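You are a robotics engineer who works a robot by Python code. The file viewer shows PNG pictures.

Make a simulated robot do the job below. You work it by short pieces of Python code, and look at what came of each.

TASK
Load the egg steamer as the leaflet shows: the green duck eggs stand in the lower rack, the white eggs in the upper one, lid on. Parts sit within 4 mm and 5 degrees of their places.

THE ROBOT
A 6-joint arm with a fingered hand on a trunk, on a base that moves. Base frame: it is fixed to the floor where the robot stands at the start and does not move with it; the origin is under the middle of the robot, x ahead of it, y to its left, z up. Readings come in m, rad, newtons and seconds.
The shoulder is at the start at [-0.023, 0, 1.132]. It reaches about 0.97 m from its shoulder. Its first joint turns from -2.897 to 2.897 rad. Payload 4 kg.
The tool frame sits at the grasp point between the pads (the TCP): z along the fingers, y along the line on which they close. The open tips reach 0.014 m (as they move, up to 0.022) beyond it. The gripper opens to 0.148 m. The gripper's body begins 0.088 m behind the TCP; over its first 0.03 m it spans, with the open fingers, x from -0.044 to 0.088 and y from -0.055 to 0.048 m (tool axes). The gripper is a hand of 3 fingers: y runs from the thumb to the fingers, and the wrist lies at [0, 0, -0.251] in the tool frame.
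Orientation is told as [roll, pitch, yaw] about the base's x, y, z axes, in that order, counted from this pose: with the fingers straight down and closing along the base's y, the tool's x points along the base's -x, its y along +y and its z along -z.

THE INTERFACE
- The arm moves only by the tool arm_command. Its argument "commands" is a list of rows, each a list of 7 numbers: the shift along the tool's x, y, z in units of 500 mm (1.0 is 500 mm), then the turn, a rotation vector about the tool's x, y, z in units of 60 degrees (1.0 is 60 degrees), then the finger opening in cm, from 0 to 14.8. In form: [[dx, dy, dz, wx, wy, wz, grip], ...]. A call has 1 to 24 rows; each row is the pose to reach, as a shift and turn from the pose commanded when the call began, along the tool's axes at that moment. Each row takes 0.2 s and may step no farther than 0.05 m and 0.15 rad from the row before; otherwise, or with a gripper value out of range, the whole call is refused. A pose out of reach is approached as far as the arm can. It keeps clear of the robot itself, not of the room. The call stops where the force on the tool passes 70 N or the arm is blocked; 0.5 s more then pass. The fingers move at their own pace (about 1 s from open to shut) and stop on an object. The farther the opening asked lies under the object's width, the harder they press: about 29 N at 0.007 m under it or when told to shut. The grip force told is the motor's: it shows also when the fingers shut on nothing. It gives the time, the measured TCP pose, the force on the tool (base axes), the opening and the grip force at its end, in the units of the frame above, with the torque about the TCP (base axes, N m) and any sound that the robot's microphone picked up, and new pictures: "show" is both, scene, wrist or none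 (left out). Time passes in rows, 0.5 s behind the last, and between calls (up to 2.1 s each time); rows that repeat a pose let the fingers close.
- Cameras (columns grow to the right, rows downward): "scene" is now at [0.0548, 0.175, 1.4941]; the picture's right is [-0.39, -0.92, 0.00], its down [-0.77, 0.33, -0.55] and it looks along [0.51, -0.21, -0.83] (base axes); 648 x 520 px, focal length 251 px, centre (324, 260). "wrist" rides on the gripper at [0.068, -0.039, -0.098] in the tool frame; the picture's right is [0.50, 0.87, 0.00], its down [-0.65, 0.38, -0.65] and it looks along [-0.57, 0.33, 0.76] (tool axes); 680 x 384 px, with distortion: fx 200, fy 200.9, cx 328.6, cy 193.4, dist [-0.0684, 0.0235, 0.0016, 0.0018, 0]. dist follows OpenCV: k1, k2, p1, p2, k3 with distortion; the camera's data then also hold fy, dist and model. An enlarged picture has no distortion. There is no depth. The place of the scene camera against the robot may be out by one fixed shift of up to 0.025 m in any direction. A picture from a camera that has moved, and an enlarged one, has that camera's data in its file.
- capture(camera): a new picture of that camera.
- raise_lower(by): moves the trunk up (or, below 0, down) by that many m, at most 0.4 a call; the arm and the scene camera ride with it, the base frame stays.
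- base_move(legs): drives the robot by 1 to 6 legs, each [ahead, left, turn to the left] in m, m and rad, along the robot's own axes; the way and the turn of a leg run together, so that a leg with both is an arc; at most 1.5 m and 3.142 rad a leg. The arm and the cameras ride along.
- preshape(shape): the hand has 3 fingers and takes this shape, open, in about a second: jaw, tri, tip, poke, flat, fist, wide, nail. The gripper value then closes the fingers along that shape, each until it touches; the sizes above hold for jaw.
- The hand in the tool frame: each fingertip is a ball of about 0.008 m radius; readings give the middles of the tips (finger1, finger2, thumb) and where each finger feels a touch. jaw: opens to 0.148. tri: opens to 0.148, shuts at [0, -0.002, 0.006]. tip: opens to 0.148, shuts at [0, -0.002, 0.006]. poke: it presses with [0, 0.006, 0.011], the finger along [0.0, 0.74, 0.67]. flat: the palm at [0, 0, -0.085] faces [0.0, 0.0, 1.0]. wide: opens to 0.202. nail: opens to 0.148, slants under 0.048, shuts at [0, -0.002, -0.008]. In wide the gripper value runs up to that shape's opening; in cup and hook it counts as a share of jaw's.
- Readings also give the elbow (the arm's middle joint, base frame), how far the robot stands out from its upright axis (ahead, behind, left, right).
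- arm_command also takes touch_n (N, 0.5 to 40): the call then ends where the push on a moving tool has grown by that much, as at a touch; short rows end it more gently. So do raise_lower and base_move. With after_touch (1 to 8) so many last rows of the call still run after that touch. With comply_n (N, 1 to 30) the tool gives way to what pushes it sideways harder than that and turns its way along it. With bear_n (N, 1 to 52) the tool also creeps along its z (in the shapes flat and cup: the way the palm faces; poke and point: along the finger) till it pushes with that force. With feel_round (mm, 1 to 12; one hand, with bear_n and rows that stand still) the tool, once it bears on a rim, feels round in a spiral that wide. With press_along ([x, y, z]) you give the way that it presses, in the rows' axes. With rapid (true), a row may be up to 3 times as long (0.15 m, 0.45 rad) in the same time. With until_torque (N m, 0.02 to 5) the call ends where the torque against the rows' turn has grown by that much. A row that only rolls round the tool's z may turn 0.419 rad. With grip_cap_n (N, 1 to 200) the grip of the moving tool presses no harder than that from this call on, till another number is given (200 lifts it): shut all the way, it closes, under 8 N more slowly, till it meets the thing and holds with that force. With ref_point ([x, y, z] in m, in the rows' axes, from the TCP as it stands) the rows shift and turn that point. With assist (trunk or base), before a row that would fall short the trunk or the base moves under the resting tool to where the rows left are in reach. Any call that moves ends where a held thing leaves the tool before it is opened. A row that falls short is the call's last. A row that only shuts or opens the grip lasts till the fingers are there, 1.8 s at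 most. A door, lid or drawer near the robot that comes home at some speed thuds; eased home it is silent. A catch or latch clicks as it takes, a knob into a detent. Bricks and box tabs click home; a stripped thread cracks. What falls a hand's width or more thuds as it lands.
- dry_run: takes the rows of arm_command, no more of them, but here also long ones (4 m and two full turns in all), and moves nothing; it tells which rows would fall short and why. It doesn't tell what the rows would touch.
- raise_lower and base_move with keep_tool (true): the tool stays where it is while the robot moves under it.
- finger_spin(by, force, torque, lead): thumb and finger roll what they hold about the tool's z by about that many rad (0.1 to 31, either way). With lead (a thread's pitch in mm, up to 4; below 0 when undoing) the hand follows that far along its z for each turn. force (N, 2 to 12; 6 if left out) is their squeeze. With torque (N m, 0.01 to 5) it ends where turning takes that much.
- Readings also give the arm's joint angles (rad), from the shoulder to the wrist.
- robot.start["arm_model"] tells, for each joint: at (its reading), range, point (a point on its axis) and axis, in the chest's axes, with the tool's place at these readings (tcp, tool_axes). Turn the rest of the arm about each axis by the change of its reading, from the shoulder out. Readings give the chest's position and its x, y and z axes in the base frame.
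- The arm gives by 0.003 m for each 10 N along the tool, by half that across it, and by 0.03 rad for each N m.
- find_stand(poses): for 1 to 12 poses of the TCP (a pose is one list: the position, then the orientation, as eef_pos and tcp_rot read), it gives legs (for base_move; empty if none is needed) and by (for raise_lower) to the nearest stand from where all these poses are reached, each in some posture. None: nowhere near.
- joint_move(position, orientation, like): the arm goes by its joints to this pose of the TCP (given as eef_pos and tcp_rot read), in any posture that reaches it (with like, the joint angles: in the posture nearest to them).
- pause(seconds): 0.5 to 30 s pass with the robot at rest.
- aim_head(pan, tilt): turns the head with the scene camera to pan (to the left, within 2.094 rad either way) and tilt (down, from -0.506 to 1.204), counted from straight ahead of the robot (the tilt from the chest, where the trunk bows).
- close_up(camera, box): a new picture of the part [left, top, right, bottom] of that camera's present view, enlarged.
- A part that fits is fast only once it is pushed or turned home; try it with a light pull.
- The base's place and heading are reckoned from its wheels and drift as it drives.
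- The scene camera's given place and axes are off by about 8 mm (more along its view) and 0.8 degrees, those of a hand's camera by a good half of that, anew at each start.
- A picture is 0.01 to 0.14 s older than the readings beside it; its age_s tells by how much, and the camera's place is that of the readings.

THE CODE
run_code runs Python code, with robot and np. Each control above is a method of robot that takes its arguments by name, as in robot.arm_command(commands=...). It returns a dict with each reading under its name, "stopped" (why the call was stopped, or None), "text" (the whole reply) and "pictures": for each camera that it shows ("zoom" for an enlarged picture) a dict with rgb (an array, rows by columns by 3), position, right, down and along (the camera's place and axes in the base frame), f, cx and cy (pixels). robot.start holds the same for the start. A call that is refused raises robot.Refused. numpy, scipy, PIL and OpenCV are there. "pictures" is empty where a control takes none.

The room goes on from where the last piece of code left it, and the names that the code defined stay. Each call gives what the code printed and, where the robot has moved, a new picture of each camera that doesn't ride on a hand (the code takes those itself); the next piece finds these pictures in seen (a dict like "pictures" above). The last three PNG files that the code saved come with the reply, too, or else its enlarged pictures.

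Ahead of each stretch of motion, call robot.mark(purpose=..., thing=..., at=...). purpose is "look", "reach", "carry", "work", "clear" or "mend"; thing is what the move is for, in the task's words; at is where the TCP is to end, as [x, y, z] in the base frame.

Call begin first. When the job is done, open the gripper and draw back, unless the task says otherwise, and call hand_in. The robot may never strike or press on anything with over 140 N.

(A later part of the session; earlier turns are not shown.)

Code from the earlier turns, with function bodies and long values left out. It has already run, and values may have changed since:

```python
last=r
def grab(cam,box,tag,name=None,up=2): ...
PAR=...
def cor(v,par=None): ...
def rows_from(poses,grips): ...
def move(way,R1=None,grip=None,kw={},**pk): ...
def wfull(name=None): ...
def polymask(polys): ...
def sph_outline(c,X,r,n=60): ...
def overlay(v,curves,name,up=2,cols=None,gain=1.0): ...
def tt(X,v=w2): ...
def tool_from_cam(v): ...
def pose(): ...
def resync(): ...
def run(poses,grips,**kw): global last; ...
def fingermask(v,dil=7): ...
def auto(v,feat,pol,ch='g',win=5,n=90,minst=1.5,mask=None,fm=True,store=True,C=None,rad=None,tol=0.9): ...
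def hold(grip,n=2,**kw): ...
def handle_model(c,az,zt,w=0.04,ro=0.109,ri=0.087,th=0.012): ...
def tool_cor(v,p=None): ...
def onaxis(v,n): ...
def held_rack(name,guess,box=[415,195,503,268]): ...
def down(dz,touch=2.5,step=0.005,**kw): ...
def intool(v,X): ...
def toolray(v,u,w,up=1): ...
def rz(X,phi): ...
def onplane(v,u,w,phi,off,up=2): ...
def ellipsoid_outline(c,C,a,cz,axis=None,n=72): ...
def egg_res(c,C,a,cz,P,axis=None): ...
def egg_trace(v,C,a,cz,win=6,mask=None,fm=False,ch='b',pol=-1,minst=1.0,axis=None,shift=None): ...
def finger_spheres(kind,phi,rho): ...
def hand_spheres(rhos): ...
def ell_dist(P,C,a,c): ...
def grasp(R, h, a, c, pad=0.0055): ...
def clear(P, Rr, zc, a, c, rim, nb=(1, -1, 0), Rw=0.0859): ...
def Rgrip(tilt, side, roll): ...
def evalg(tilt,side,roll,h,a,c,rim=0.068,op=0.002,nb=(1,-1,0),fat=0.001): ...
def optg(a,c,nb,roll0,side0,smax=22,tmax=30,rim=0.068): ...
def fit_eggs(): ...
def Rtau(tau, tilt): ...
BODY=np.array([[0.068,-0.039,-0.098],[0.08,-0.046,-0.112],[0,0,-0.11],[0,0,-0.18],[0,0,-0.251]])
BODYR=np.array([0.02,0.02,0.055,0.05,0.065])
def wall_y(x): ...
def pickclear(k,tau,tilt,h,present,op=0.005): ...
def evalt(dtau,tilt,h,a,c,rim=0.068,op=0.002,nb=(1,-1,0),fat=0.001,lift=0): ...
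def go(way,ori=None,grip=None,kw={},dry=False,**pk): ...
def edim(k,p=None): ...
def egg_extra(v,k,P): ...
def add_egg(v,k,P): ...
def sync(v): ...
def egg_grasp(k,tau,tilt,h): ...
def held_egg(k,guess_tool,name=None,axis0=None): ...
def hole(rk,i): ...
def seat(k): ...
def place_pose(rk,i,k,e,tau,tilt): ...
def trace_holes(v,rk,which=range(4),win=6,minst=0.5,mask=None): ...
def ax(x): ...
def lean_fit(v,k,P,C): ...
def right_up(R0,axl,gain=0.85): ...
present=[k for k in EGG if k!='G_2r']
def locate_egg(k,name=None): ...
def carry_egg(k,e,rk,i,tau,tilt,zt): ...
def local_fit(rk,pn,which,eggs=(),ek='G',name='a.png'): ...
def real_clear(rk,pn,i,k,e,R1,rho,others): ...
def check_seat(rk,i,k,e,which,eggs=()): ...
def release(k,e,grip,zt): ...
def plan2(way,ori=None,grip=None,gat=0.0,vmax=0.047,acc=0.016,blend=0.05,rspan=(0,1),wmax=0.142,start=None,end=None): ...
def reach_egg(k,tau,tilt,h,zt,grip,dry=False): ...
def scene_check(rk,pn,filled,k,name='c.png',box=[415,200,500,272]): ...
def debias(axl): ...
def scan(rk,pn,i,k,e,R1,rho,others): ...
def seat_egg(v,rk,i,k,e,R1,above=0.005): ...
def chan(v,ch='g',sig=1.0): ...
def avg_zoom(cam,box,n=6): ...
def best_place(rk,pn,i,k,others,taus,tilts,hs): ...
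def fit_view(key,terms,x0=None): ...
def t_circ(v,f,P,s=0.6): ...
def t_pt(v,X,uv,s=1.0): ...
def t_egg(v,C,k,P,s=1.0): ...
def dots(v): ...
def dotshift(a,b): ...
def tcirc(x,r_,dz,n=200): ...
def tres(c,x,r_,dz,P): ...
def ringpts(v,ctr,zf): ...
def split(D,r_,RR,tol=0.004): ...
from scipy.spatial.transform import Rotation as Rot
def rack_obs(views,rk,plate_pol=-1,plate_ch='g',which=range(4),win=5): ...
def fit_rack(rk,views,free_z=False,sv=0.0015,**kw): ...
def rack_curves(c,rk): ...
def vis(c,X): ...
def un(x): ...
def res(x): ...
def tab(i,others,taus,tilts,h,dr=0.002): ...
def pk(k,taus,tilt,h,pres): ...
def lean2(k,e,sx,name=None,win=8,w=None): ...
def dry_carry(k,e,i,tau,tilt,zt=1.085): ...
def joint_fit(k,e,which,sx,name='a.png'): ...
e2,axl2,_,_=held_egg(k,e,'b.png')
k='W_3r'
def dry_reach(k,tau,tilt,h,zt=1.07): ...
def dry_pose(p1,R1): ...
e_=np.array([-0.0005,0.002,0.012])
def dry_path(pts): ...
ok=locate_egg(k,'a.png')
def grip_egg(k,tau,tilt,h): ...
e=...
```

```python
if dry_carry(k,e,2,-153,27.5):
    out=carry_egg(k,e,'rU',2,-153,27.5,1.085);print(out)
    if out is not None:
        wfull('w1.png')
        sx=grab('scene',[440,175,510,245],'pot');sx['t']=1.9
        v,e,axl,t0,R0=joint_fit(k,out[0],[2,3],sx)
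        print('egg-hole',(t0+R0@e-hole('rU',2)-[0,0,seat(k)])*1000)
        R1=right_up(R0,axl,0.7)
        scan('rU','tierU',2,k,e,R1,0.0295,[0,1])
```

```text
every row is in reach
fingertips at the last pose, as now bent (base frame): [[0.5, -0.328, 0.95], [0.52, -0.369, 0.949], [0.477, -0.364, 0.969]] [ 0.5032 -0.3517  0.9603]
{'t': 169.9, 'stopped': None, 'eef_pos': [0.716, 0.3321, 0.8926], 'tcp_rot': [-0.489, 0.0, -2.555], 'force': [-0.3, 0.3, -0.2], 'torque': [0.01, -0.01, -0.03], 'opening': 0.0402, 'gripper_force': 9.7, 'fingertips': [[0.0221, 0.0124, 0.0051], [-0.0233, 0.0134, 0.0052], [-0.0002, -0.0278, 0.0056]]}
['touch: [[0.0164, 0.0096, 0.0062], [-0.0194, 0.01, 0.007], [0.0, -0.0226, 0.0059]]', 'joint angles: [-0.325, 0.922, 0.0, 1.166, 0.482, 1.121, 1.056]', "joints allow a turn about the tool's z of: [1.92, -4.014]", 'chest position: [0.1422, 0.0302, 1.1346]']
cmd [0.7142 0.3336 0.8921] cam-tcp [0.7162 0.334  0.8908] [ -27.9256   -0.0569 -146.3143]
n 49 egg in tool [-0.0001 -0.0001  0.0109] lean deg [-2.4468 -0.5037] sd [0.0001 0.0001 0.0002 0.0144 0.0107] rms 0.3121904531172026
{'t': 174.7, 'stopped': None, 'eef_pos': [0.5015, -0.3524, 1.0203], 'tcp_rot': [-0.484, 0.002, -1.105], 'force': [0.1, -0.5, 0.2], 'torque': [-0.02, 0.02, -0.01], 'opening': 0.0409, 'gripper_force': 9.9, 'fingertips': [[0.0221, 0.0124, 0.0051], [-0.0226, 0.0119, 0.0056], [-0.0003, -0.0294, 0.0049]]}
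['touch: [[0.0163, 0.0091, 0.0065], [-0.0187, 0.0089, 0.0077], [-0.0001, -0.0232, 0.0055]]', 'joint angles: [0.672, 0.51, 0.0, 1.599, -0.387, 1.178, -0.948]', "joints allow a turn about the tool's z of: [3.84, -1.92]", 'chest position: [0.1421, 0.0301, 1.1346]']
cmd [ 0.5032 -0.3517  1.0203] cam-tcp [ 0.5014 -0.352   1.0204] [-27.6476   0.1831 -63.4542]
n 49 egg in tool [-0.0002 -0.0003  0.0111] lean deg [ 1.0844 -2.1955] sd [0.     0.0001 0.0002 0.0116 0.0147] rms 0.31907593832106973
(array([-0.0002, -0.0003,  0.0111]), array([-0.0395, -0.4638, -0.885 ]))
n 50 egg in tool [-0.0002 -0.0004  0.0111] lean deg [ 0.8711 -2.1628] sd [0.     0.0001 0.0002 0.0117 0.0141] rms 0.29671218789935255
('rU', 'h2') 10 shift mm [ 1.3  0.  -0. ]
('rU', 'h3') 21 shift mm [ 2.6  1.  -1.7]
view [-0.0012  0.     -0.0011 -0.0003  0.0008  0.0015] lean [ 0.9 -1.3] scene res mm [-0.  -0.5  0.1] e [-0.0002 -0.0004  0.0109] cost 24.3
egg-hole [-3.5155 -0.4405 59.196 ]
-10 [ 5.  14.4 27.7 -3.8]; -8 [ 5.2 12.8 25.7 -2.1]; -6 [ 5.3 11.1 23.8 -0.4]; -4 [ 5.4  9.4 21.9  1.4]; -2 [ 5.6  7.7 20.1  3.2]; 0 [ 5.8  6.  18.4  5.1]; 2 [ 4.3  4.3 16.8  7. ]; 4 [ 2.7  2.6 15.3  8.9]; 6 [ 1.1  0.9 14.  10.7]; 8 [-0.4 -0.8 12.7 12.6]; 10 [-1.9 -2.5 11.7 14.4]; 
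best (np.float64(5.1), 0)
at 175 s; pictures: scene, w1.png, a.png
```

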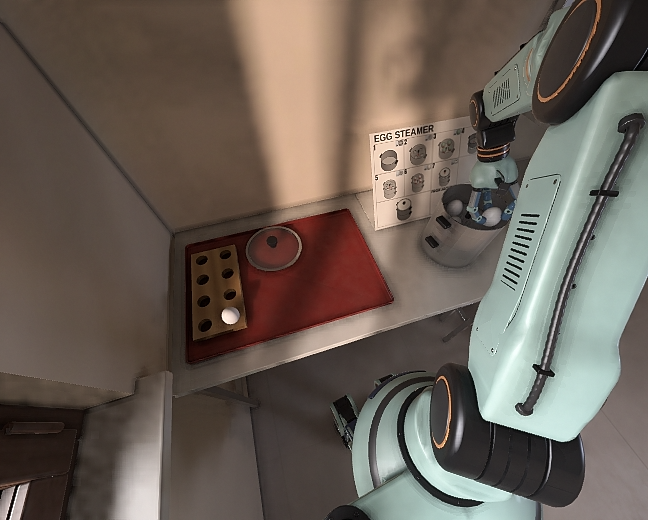

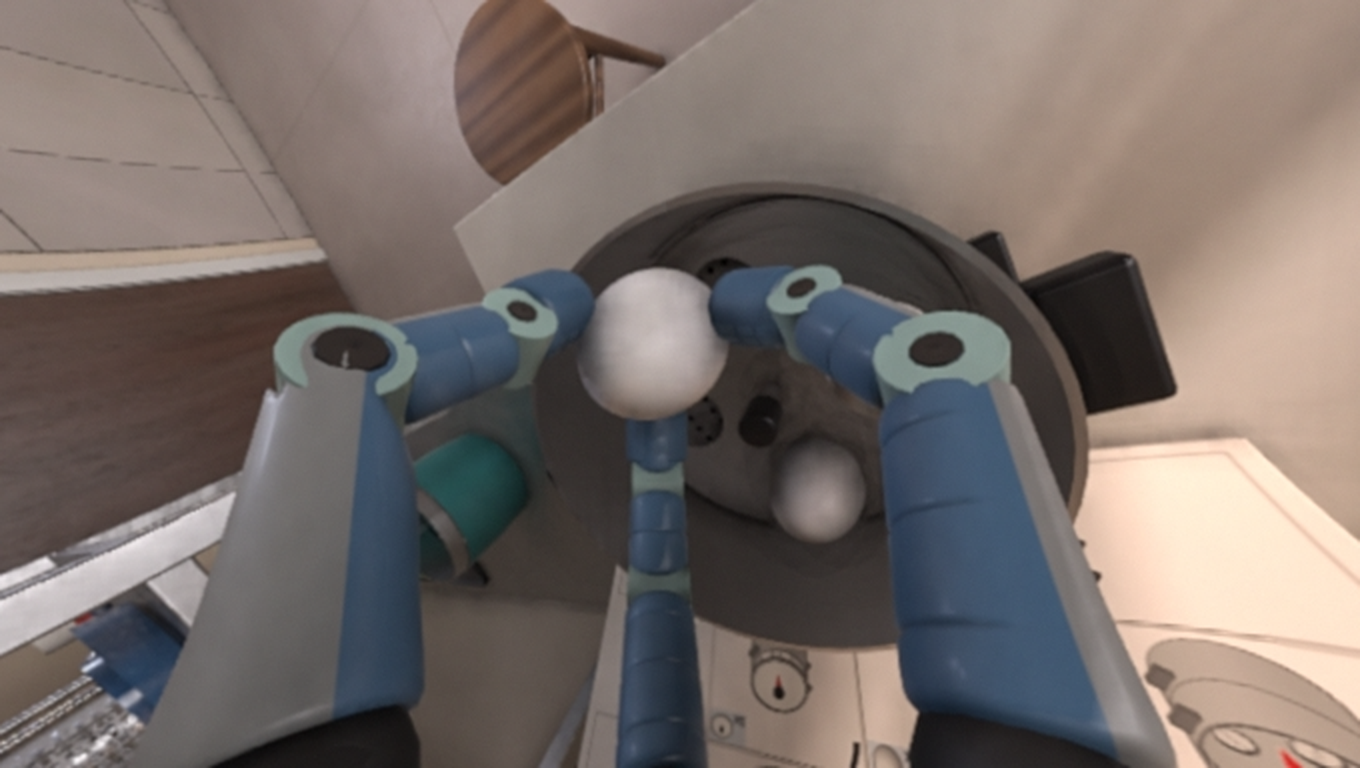

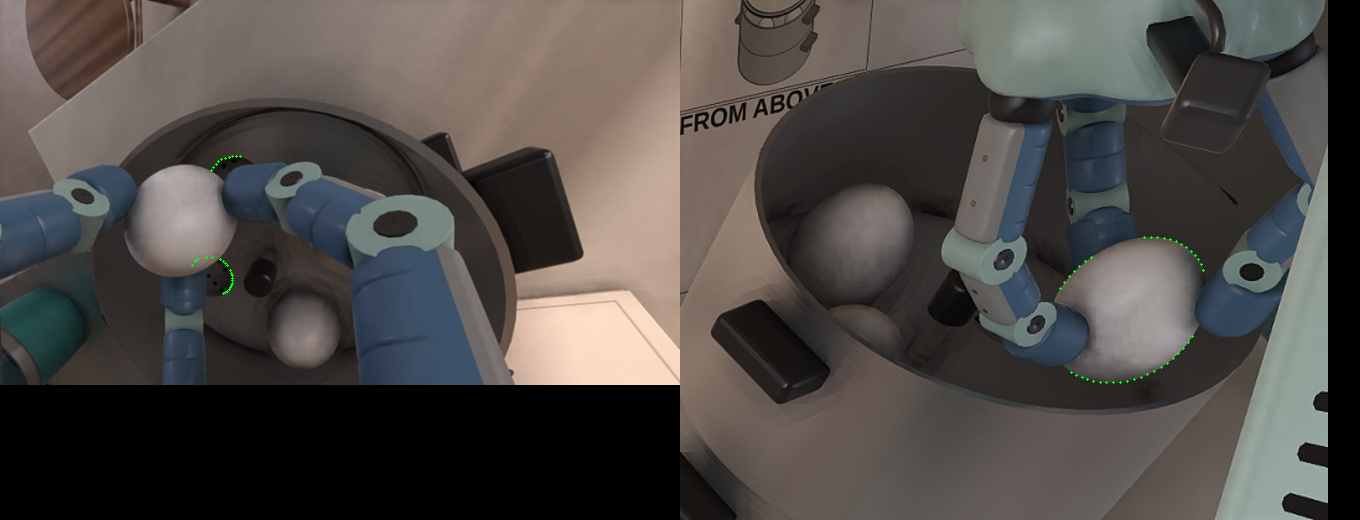

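```python
t1=seat_egg(v,'rU',2,k,e,R1)
e2,axl2,_,_=held_egg(k,e,'b.png')
d=check_seat('rU',2,k,e2,[3],eggs=[0])
sx=grab('scene',[435,175,505,245],'pot');sx['t']=1.9;c=cor(sx)
overlay(sx,[ellipsoid_outline(c,hole('rU',i)+[0,0,seat(k)],*edim(k)) for i in (0,1,2)]+rack_curves(c,'rU')[3:4],'c.png',gain=1.6)
```

```text
shift [  3.4   0.6 -59.2]
{'t': 176.2, 'stopped': None, 'eef_pos': [0.5063, -0.3523, 0.9665], 'tcp_rot': [-0.478, -0.017, -1.107], 'force': [-0.4, 0.3, -0.3], 'torque': [-0.02, -0.03, 0.03], 'opening': 0.0407, 'gripper_force': 10.2, 'fingertips': [[0.0217, 0.0116, 0.0049], [-0.0226, 0.0119, 0.0056], [-0.0003, -0.0294, 0.0049]]}
['touch: [[0.016, 0.0089, 0.0067], [-0.0187, 0.0089, 0.0071], [-0.0006, -0.023, 0.0056]]', 'joint angles: [0.658, 0.583, 0.0, 1.639, -0.414, 1.061, -0.874]', "joints allow a turn about the tool's z of: [3.84, -2.094]", 'chest position: [0.1422, 0.0301, 1.1346]']
cmd [ 0.5036 -0.3514  0.9651] cam-tcp [ 0.5044 -0.352   0.9652] [-27.5204  -0.9453 -63.4325]
{'t': 177.7, 'stopped': "stopped in row 5: the force on the tool changed by as much as was asked; the commanded pose now lies on the row's line, as far along as the tool got", 'eef_pos': [0.5049, -0.3517, 0.9599], 'tcp_rot': [-0.478, -0.017, -1.107], 'force': [0.2, 0.0, -0.1], 'torque': [0.0, 0.01, 0.0], 'opening': 0.0409, 'gripper_force': 10.1, 'fingertips': [[0.0217, 0.0116, 0.0049], [-0.0226, 0.0119, 0.0056], [-0.0003, -0.0294, 0.0049]]}
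['touch: [[0.0177, 0.0072, 0.0057], [-0.0189, 0.0092, 0.0072], [-0.0007, -0.0247, 0.0064]]', 'joint angles: [0.656, 0.593, 0.0, 1.644, -0.415, 1.047, -0.866]', "joints allow a turn about the tool's z of: [3.84, -2.094]", 'chest position: [0.1421, 0.0302, 1.1346]', "stopped in row 5: the force on the tool changed by as much as was asked; the commanded pose now lies on the row's line, as far along as the tool got"]
cmd [ 0.5047 -0.351   0.9596] cam-tcp [ 0.5044 -0.3503  0.9593] [-27.5203  -0.8822 -63.4176]
n 47 egg in tool [-0.0003 -0.0008  0.0113] lean deg [ 0.1225 -1.5412] sd [0.     0.0001 0.0002 0.0111 0.0149] rms 0.28895717105341845
('rU', 'h3') 7 shift mm [-0.6  3.3 -0. ]
egg - seat mm [ 0.3 -0.7  0.7] [-0.0001 -0.0014  0.0016 -0.0007 -0.0002 -0.0002]
at 178 s; pictures: scene, b.png, a.png, c.png
```

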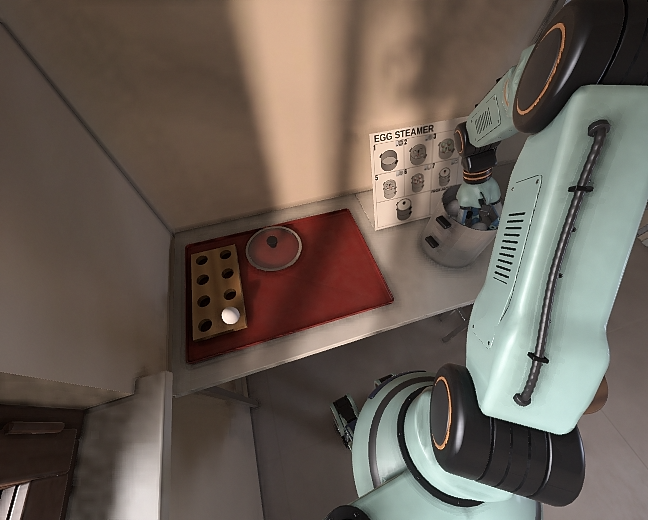

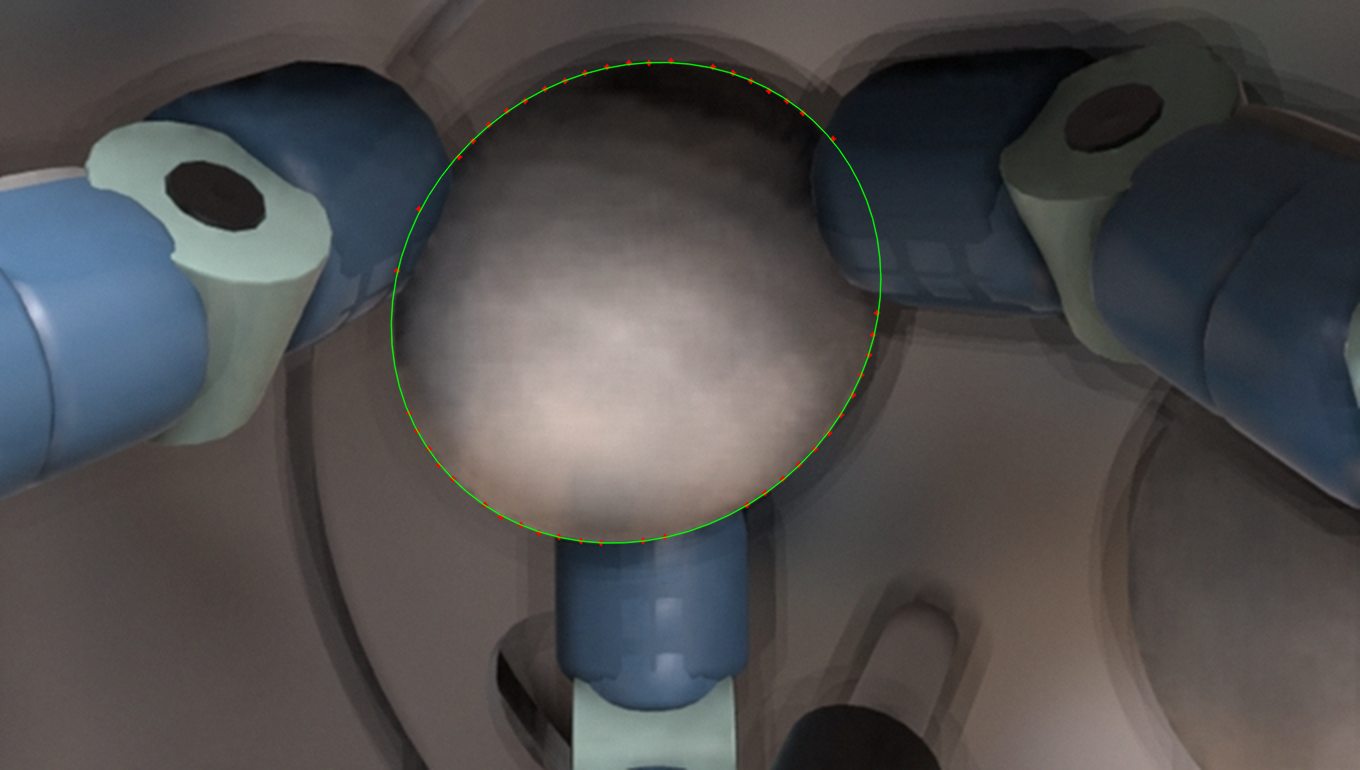

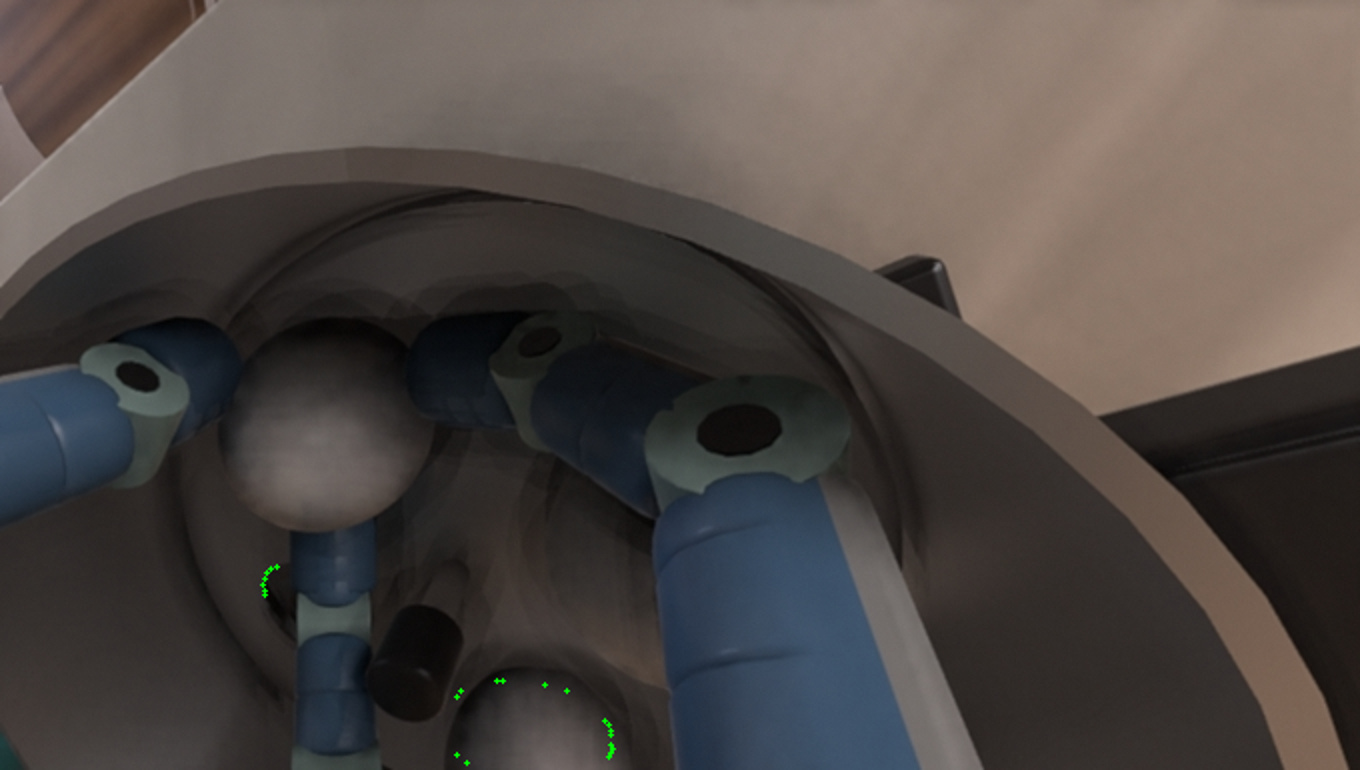

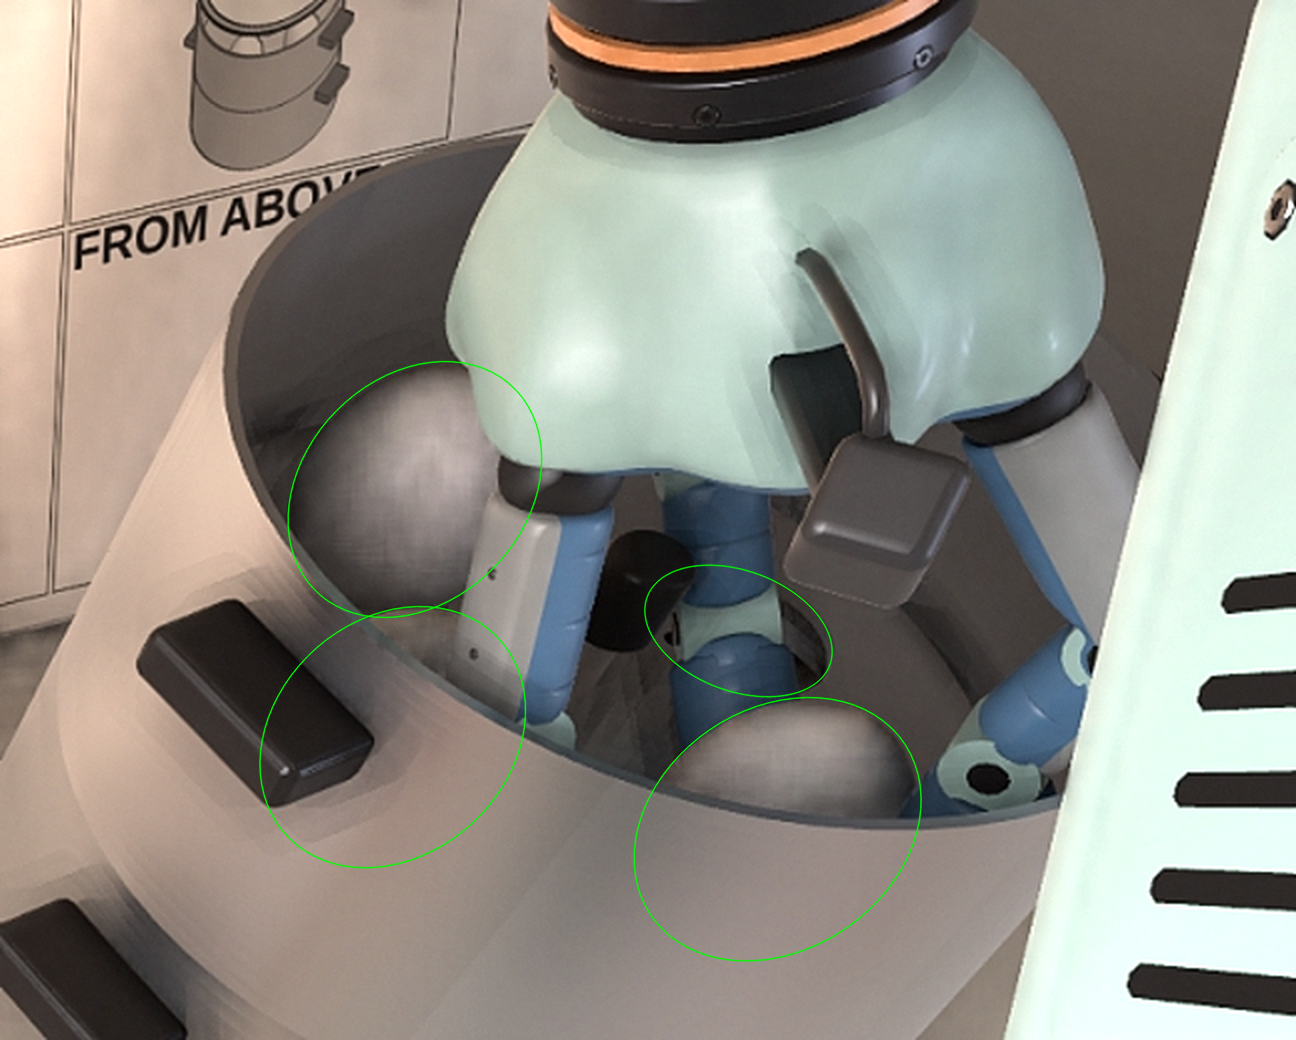

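```python
o=release(k,e2,4.6,1.07)
k='W_nr'
pk('W_nr',range(-185,-160,5),25,0.006,present)
dry_reach('W_nr',-172,25,0.006)
```

```text
{'t': 178.4, 'stopped': None, 'eef_pos': [0.5049, -0.3516, 0.9599], 'tcp_rot': [-0.478, -0.017, -1.107], 'force': [-0.3, -0.4, 0.5], 'torque': [0.01, 0.01, -0.01], 'opening': 0.0452, 'gripper_force': 0.2, 'fingertips': [[0.0235, 0.0124, 0.0052], [-0.0251, 0.0126, 0.0056], [0.0005, -0.0318, 0.0052]]}
['mean force: [0.14, 0.29, 0.81]', 'joint angles: [0.656, 0.593, 0.0, 1.644, -0.415, 1.047, -0.866]', "joints allow a turn about the tool's z of: [3.84, -2.094]", 'chest position: [0.1421, 0.0302, 1.1346]']
cmd [ 0.5047 -0.351   0.9596] cam-tcp [ 0.5044 -0.3502  0.9593] [-27.5028  -0.8825 -63.4329]
n 53 egg in tool [-0.0005 -0.0008  0.0115] lean deg [ 1.2069 -0.7426] sd [0.     0.0001 0.0002 0.011  0.0134] rms 0.3417016982261732
W_nr [(-185, np.float64(1000.0), np.float64(52.0)), (-180, np.float64(1000.0), np.float64(51.0)), (-175, np.float64(1000.0), np.float64(52.0)), (-170, np.float64(1000.0), np.float64(52.0)), (-165, np.float64(1000.0), np.float64(48.0))]
W_nr -172 every row is in reach
fingertips at the last pose, as now bent (base frame): [[0.577, 0.376, 0.857], [0.584, 0.327, 0.856], [0.541, 0.346, 0.876]]
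max x 0.7424784605775401
at 178 s; pictures: scene, 487_zoom.png
```

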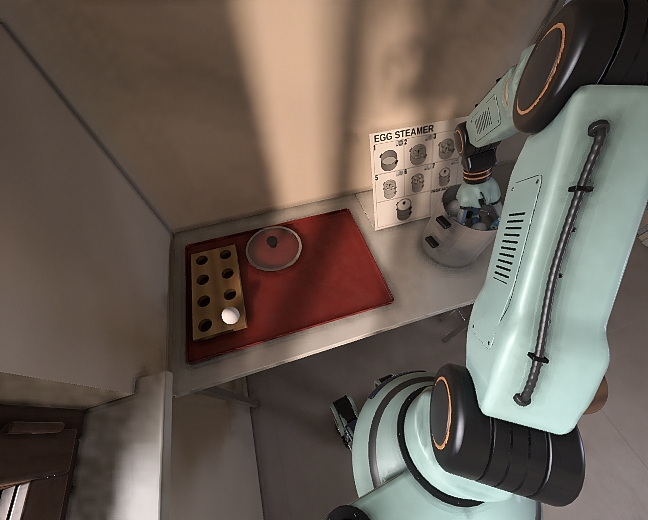

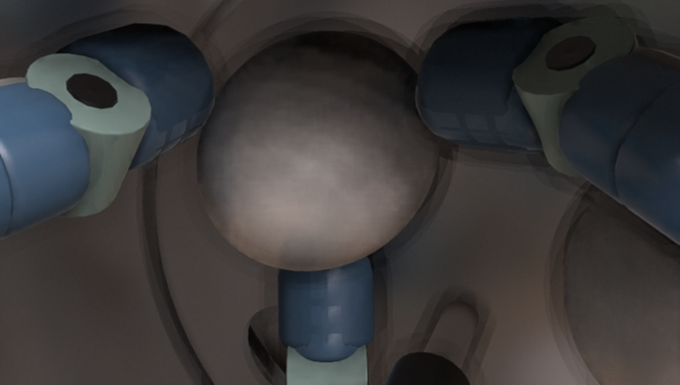

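```python
r=reach_egg(k,-172,25,0.0065,1.07,5.0)
ok=locate_egg(k,'a.png');print(ok)
if ok:
    e=grip_egg(k,-172,25,0.0065);print(e,present)
sx=grab('scene',[435,175,505,245],'pot');sx['t']=1.9;c=cor(sx)
overlay(sx,[ellipsoid_outline(c,hole('rU',i)+[0,0,seat(k)],*edim(k)) for i in (0,1,2)]+rack_curves(c,'rU')[3:4],'c.png',gain=1.6)
```

```text
pick clearance (1, np.float64(0.05198933708969079))
{'t': 183.1, 'stopped': None, 'eef_pos': [0.5935, 0.354, 0.9167], 'tcp_rot': [-0.443, -0.005, -1.425], 'force': [-0.3, -0.5, 0.3], 'torque': [0.04, 0.0, 0.02], 'opening': 0.0494, 'gripper_force': 0.0, 'fingertips': [[0.0276, 0.0161, 0.007], [-0.029, 0.0168, 0.0055], [0.0004, -0.0335, 0.006]]}
['joint angles: [-0.578, 0.848, 0.0, 1.25, 0.115, 1.344, 0.394]', "joints allow a turn about the tool's z of: [2.618, -3.316]", 'chest position: [0.1421, 0.0302, 1.1346]']
cmd [0.5956 0.3545 0.9178] cam-tcp [0.5932 0.3557 0.9155] [-25.4376  -0.2307 -81.7036]
W_nr 72 seen - model mm [-0.2  1.  -0.9] rms 0.23
True
{'t': 184.5, 'stopped': None, 'eef_pos': [0.5741, 0.3491, 0.8688], 'tcp_rot': [-0.441, -0.004, -1.427], 'force': [0.6, -0.1, 0.1], 'torque': [0.02, 0.01, -0.02], 'opening': 0.0494, 'gripper_force': 0.0, 'fingertips': [[0.0276, 0.0161, 0.007], [-0.029, 0.0168, 0.0055], [0.0004, -0.0335, 0.006]]}
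['joint angles: [-0.583, 0.88, 0.0, 1.349, 0.122, 1.213, 0.384]', "joints allow a turn about the tool's z of: [2.618, -3.316]", 'chest position: [0.1421, 0.0302, 1.1346]']
cmd [0.5726 0.3513 0.868 ] cam-tcp [0.5737 0.3513 0.8675] [-25.3398  -0.2484 -81.6409]
n 70 egg in tool [0.0011 0.0015 0.0125] lean deg [-0.0283 -0.8139] sd [0.     0.0001 0.0002 0.0093 0.012 ] rms 0.3212212557460471
want [0.     0.0015 0.0115]
{'t': 186.1, 'stopped': None, 'eef_pos': [0.5738, 0.3492, 0.8692], 'tcp_rot': [-0.441, -0.004, -1.427], 'force': [-1.6, -0.5, 0.8], 'torque': [-0.01, 0.02, 0.02], 'opening': 0.0371, 'gripper_force': 9.9, 'fingertips': [[0.0238, 0.0131, 0.0065], [-0.0231, 0.0127, 0.0062], [-0.0006, -0.0258, 0.006]]}
['mean force: [-0.77, 0.18, 0.4]', 'touch: [[0.0185, 0.013, 0.0073], [-0.018, 0.0111, 0.0065], [-0.0002, -0.0211, 0.0066]]', 'joint angles: [-0.583, 0.878, 0.0, 1.349, 0.122, 1.213, 0.384]', "joints allow a turn about the tool's z of: [2.618, -3.316]", 'chest position: [0.1419, 0.0301, 1.1346]']
cmd [0.5726 0.3513 0.868 ] cam-tcp [0.5734 0.3513 0.8679] [-25.3613  -0.2284 -81.6527]
n 58 egg in tool [0.001  0.002  0.0127] lean deg [ 0.2888 -0.8399] sd [0.     0.0001 0.0002 0.0107 0.0142] rms 0.2932993180778199
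[0.001  0.002  0.0127] []
at 186 s; pictures: scene, a.png, b.png, c.png
```

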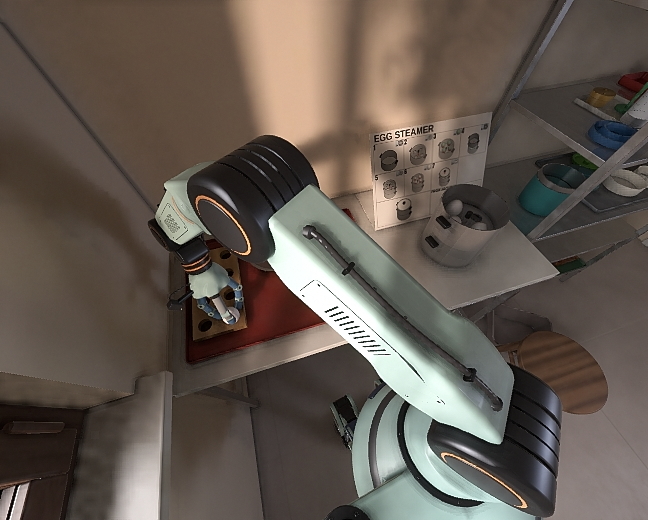

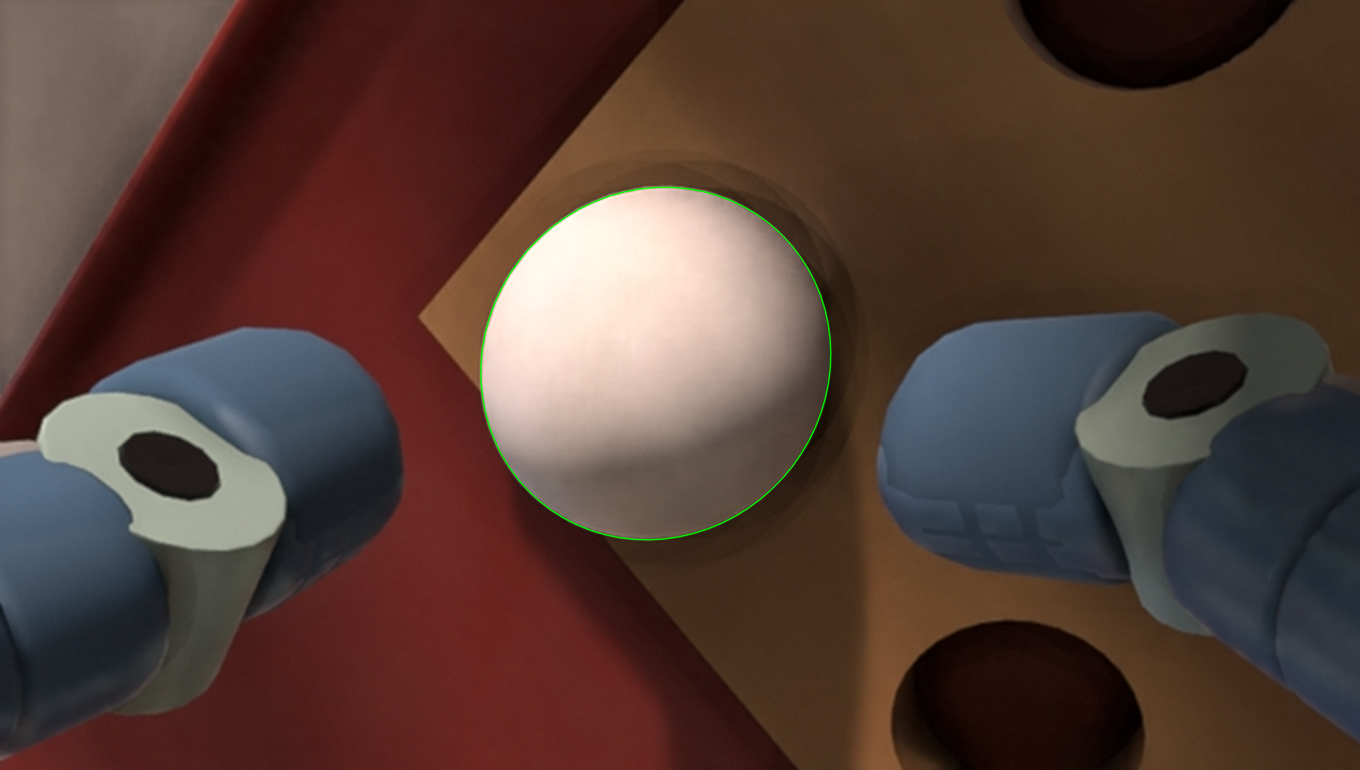

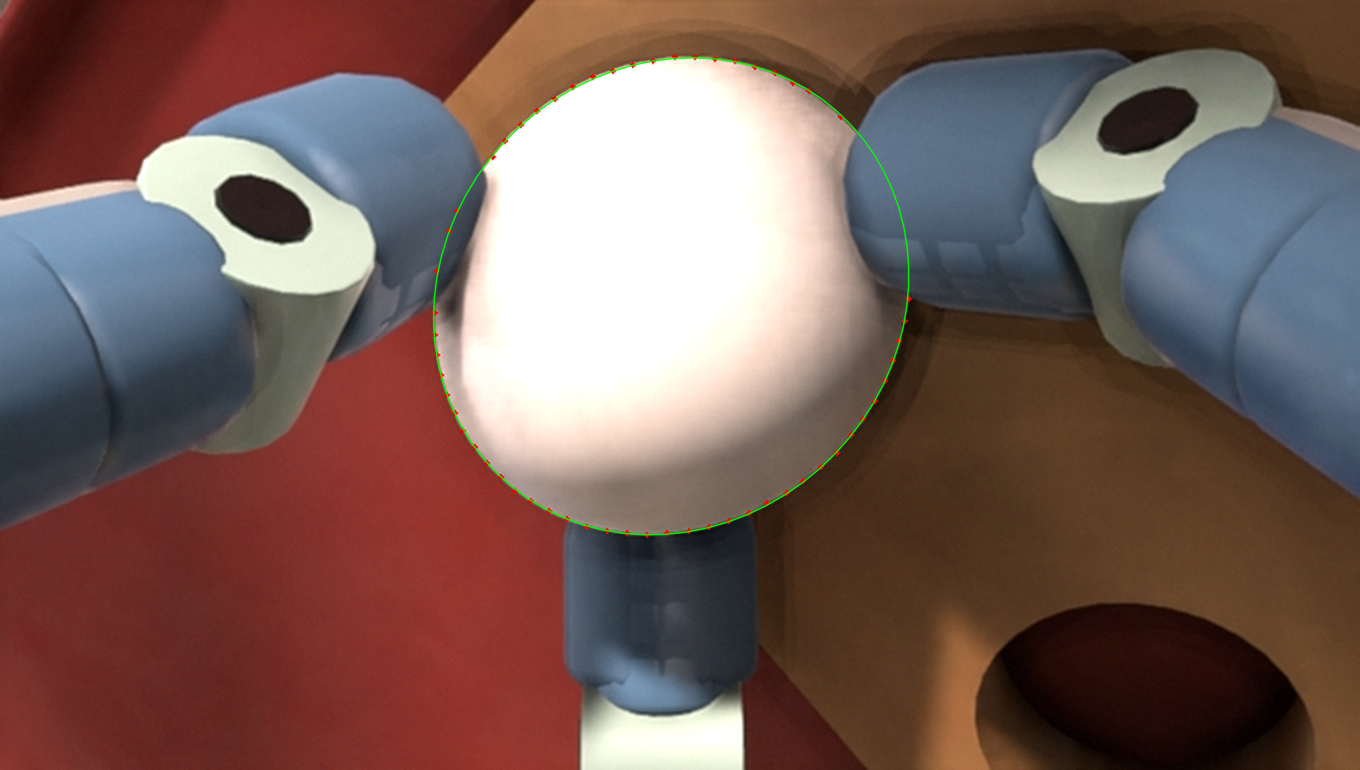

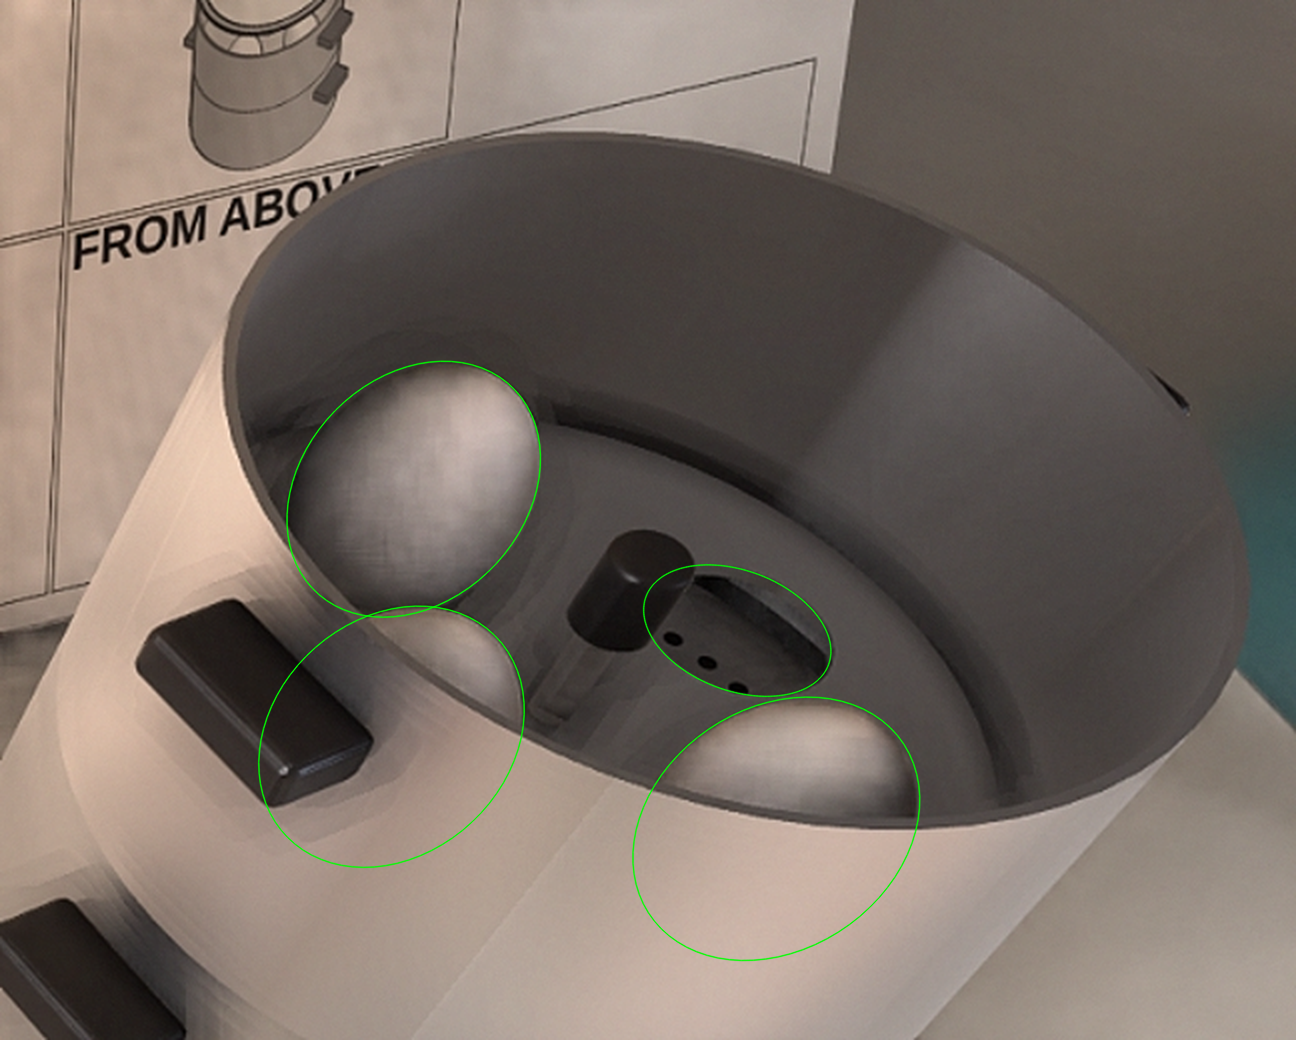

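```python
if dry_carry(k,e,3,-117,25):
    out=carry_egg(k,e,'rU',3,-117,25,1.085);print(out)
    if out is not None:
        wfull('w1.png')
        sx=grab('scene',[445,165,515,235],'pot');sx['t']=1.9
        v,e,axl,t0,R0=joint_fit(k,out[0],[3],sx)
        print('egg-hole',(t0+R0@e-hole('rU',3)-[0,0,seat(k)])*1000)
        R1=right_up(R0,axl,0.7)
        scan('rU','tierU',3,k,e,R1,0.029,[0,1,2])
```

```text
every row is in reach
fingertips at the last pose, as now bent (base frame): [[0.538, -0.38, 0.954], [0.581, -0.4, 0.955], [0.544, -0.422, 0.971]] [ 0.5528 -0.398   0.963 ]
{'t': 187.3, 'stopped': None, 'eef_pos': [0.5742, 0.3507, 0.8932], 'tcp_rot': [-0.441, -0.004, -1.427], 'force': [-0.1, -0.4, -0.1], 'torque': [0.01, -0.01, 0.01], 'opening': 0.0368, 'gripper_force': 9.5, 'fingertips': [[0.0229, 0.0152, 0.0057], [-0.0231, 0.0127, 0.006], [0.0003, -0.0252, 0.006]]}
['touch: [[0.0194, 0.0128, 0.0071], [-0.0183, 0.0119, 0.0075], [0.0002, -0.0195, 0.005]]', 'joint angles: [-0.588, 0.838, 0.0, 1.351, 0.12, 1.251, 0.393]', "joints allow a turn about the tool's z of: [2.618, -3.316]", 'chest position: [0.1421, 0.0302, 1.1346]']
cmd [0.5726 0.3513 0.893 ] cam-tcp [0.5727 0.3522 0.8941] [-25.2859  -0.1505 -81.6449]
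n 58 egg in tool [0.0009 0.0025 0.0129] lean deg [ 0.9066 -1.0302] sd [0.     0.0001 0.0002 0.0106 0.0132] rms 0.24639267329637768
{'t': 192.4, 'stopped': None, 'eef_pos': [0.5561, -0.3989, 1.0242], 'tcp_rot': [-0.437, 0.003, -0.471], 'force': [-0.9, -0.1, -1.1], 'torque': [-0.04, 0.01, 0.01], 'opening': 0.0377, 'gripper_force': 7.4, 'fingertips': [[0.0229, 0.0152, 0.0057], [-0.0215, 0.0137, 0.0065], [-0.0005, -0.0251, 0.0048]]}
['touch: [[0.0191, 0.0119, 0.0068], [-0.0182, 0.0119, 0.0065], [0.0004, -0.0189, 0.0058]]', 'joint angles: [0.681, 0.499, 0.0, 1.583, -0.442, 0.92, -1.511]', "joints allow a turn about the tool's z of: [4.538, -1.396]", 'chest position: [0.1422, 0.0301, 1.1346]']
cmd [ 0.5528 -0.398   1.023 ] cam-tcp [ 0.555  -0.3979  1.0238] [-24.8917   0.2914 -26.9858]
n 43 egg in tool [0.0008 0.003  0.0129] lean deg [1.3545 0.7915] sd [0.0001 0.0001 0.0003 0.0144 0.0157] rms 0.22342394802055043
(array([0.0008, 0.003 , 0.0129]), array([-0.0097, -0.3999, -0.9165]))
n 44 egg in tool [0.0008 0.003  0.0129] lean deg [1.2336 0.6792] sd [0.0001 0.0001 0.0003 0.0143 0.0155] rms 0.23883699354009036
('rU', 'h3') 17 shift mm [-0.3  1.2 -0.1]
view [ 0.0003 -0.0011 -0.0003 -0.0011 -0.0001 -0.0001] lean [1.3 1.4] scene res mm [-0.1 -0.1 -0.2] e [0.0008 0.003  0.0128] cost 9.6
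egg-hole [ 2.9584 -0.4483 59.9535]
-10 [-6.4 -6.5 24.1 16.6  9. ]; -8 [-5.  -4.8 22.5 17.2  7.6]; -6 [-3.6 -3.1 20.8 18.   6.2]; -4 [-2.1 -1.4 19.1 19.   4.9]; -2 [-0.6  0.3 17.4 20.1  3.6]; 0 [ 0.9  2.  15.7 21.3  2.4]; 2 [ 0.7  3.8 14.  22.6  1.3]; 4 [ 0.5  5.5 12.3 24.   0.2]; 6 [ 0.2  7.2 10.6 25.6 -0.8]; 8 [-0.1  8.9  9.  27.2 -1.7]; 10 [-0.3 10.6  7.3 28.8 -2.6]; 
best (np.float64(0.9), 0)
at 192 s; pictures: scene, w1.png, a.png
```

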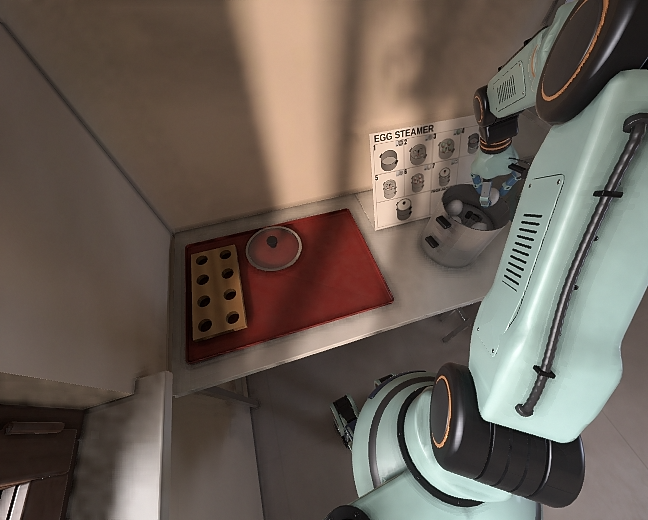

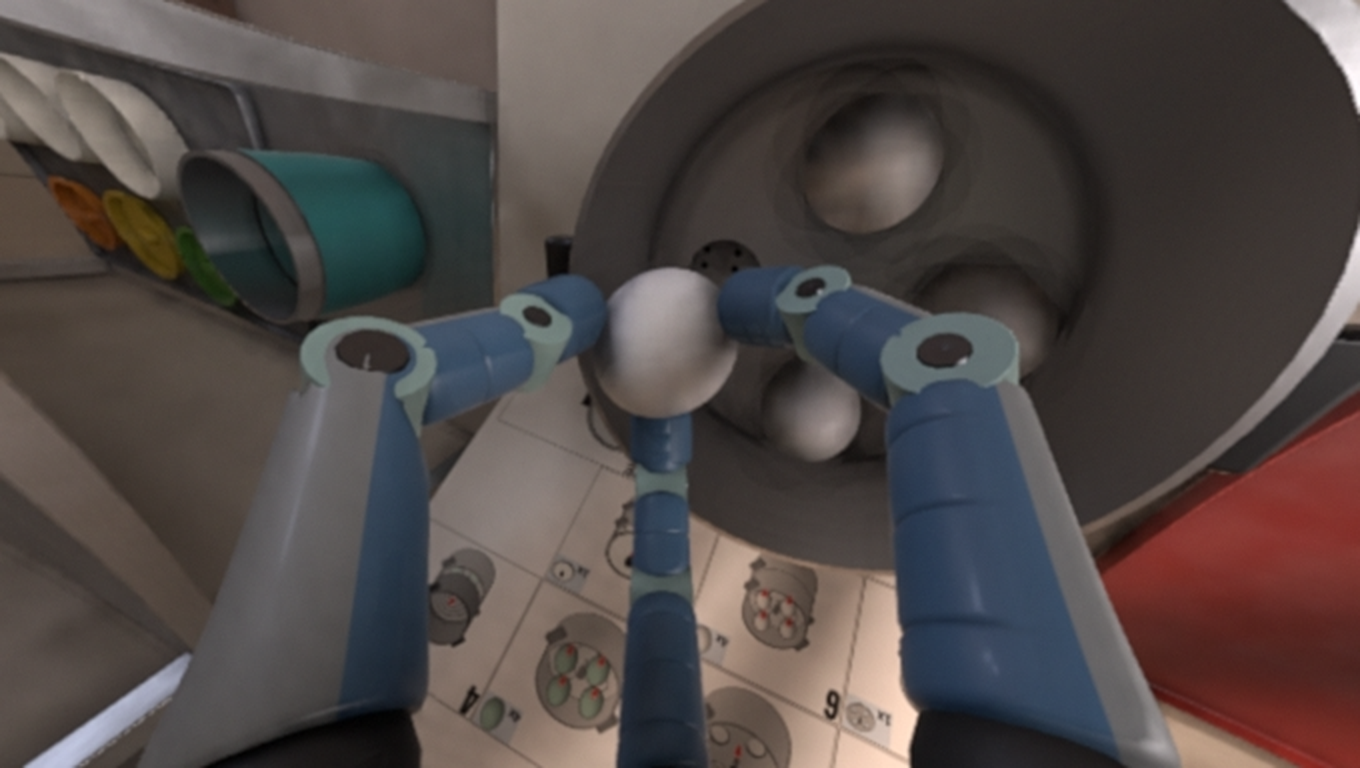

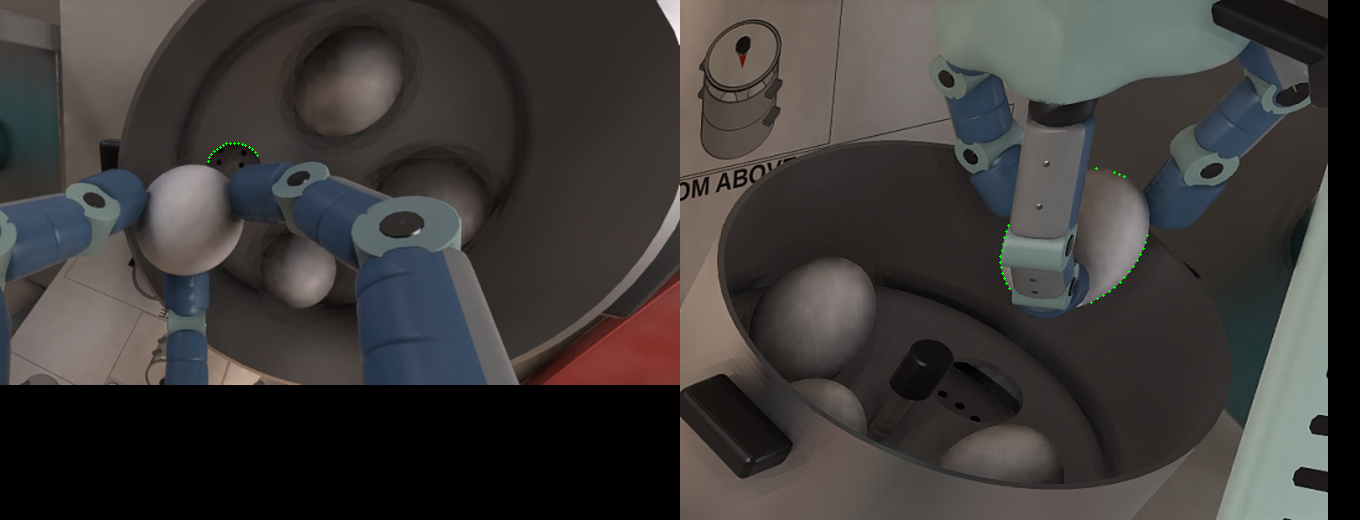

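```python
for gn in (0,0.35,0.7):
    R1=right_up(R0,axl,gn);print(gn,[ (dz,real_clear('rU','tierU',3,k,e,Rot.from_euler('z',dz,degrees=True).as_matrix()@R1,0.029,[0,1,2])) for dz in (-1,0,1)])
```

```text
0 [(-1, array([-0.2,  0.8, 15.9, 19.5,  3.1])), (0, array([ 0.6,  1.7, 15. , 20.2,  2.5])), (1, array([ 1.3,  2.5, 14.2, 20.8,  1.9]))]
0.35 [(-1, array([-0. ,  1. , 16.2, 20.1,  3.1])), (0, array([ 0.7,  1.9, 15.4, 20.7,  2.4])), (1, array([ 1.4,  2.7, 14.5, 21.4,  1.9]))]
0.7 [(-1, array([ 0.1,  1.2, 16.6, 20.7,  3. ])), (0, array([ 0.9,  2. , 15.7, 21.3,  2.4])), (1, array([ 0.9,  2.9, 14.9, 21.9,  1.8]))]
at 192 s; pictures: none, as the robot has not moved
```

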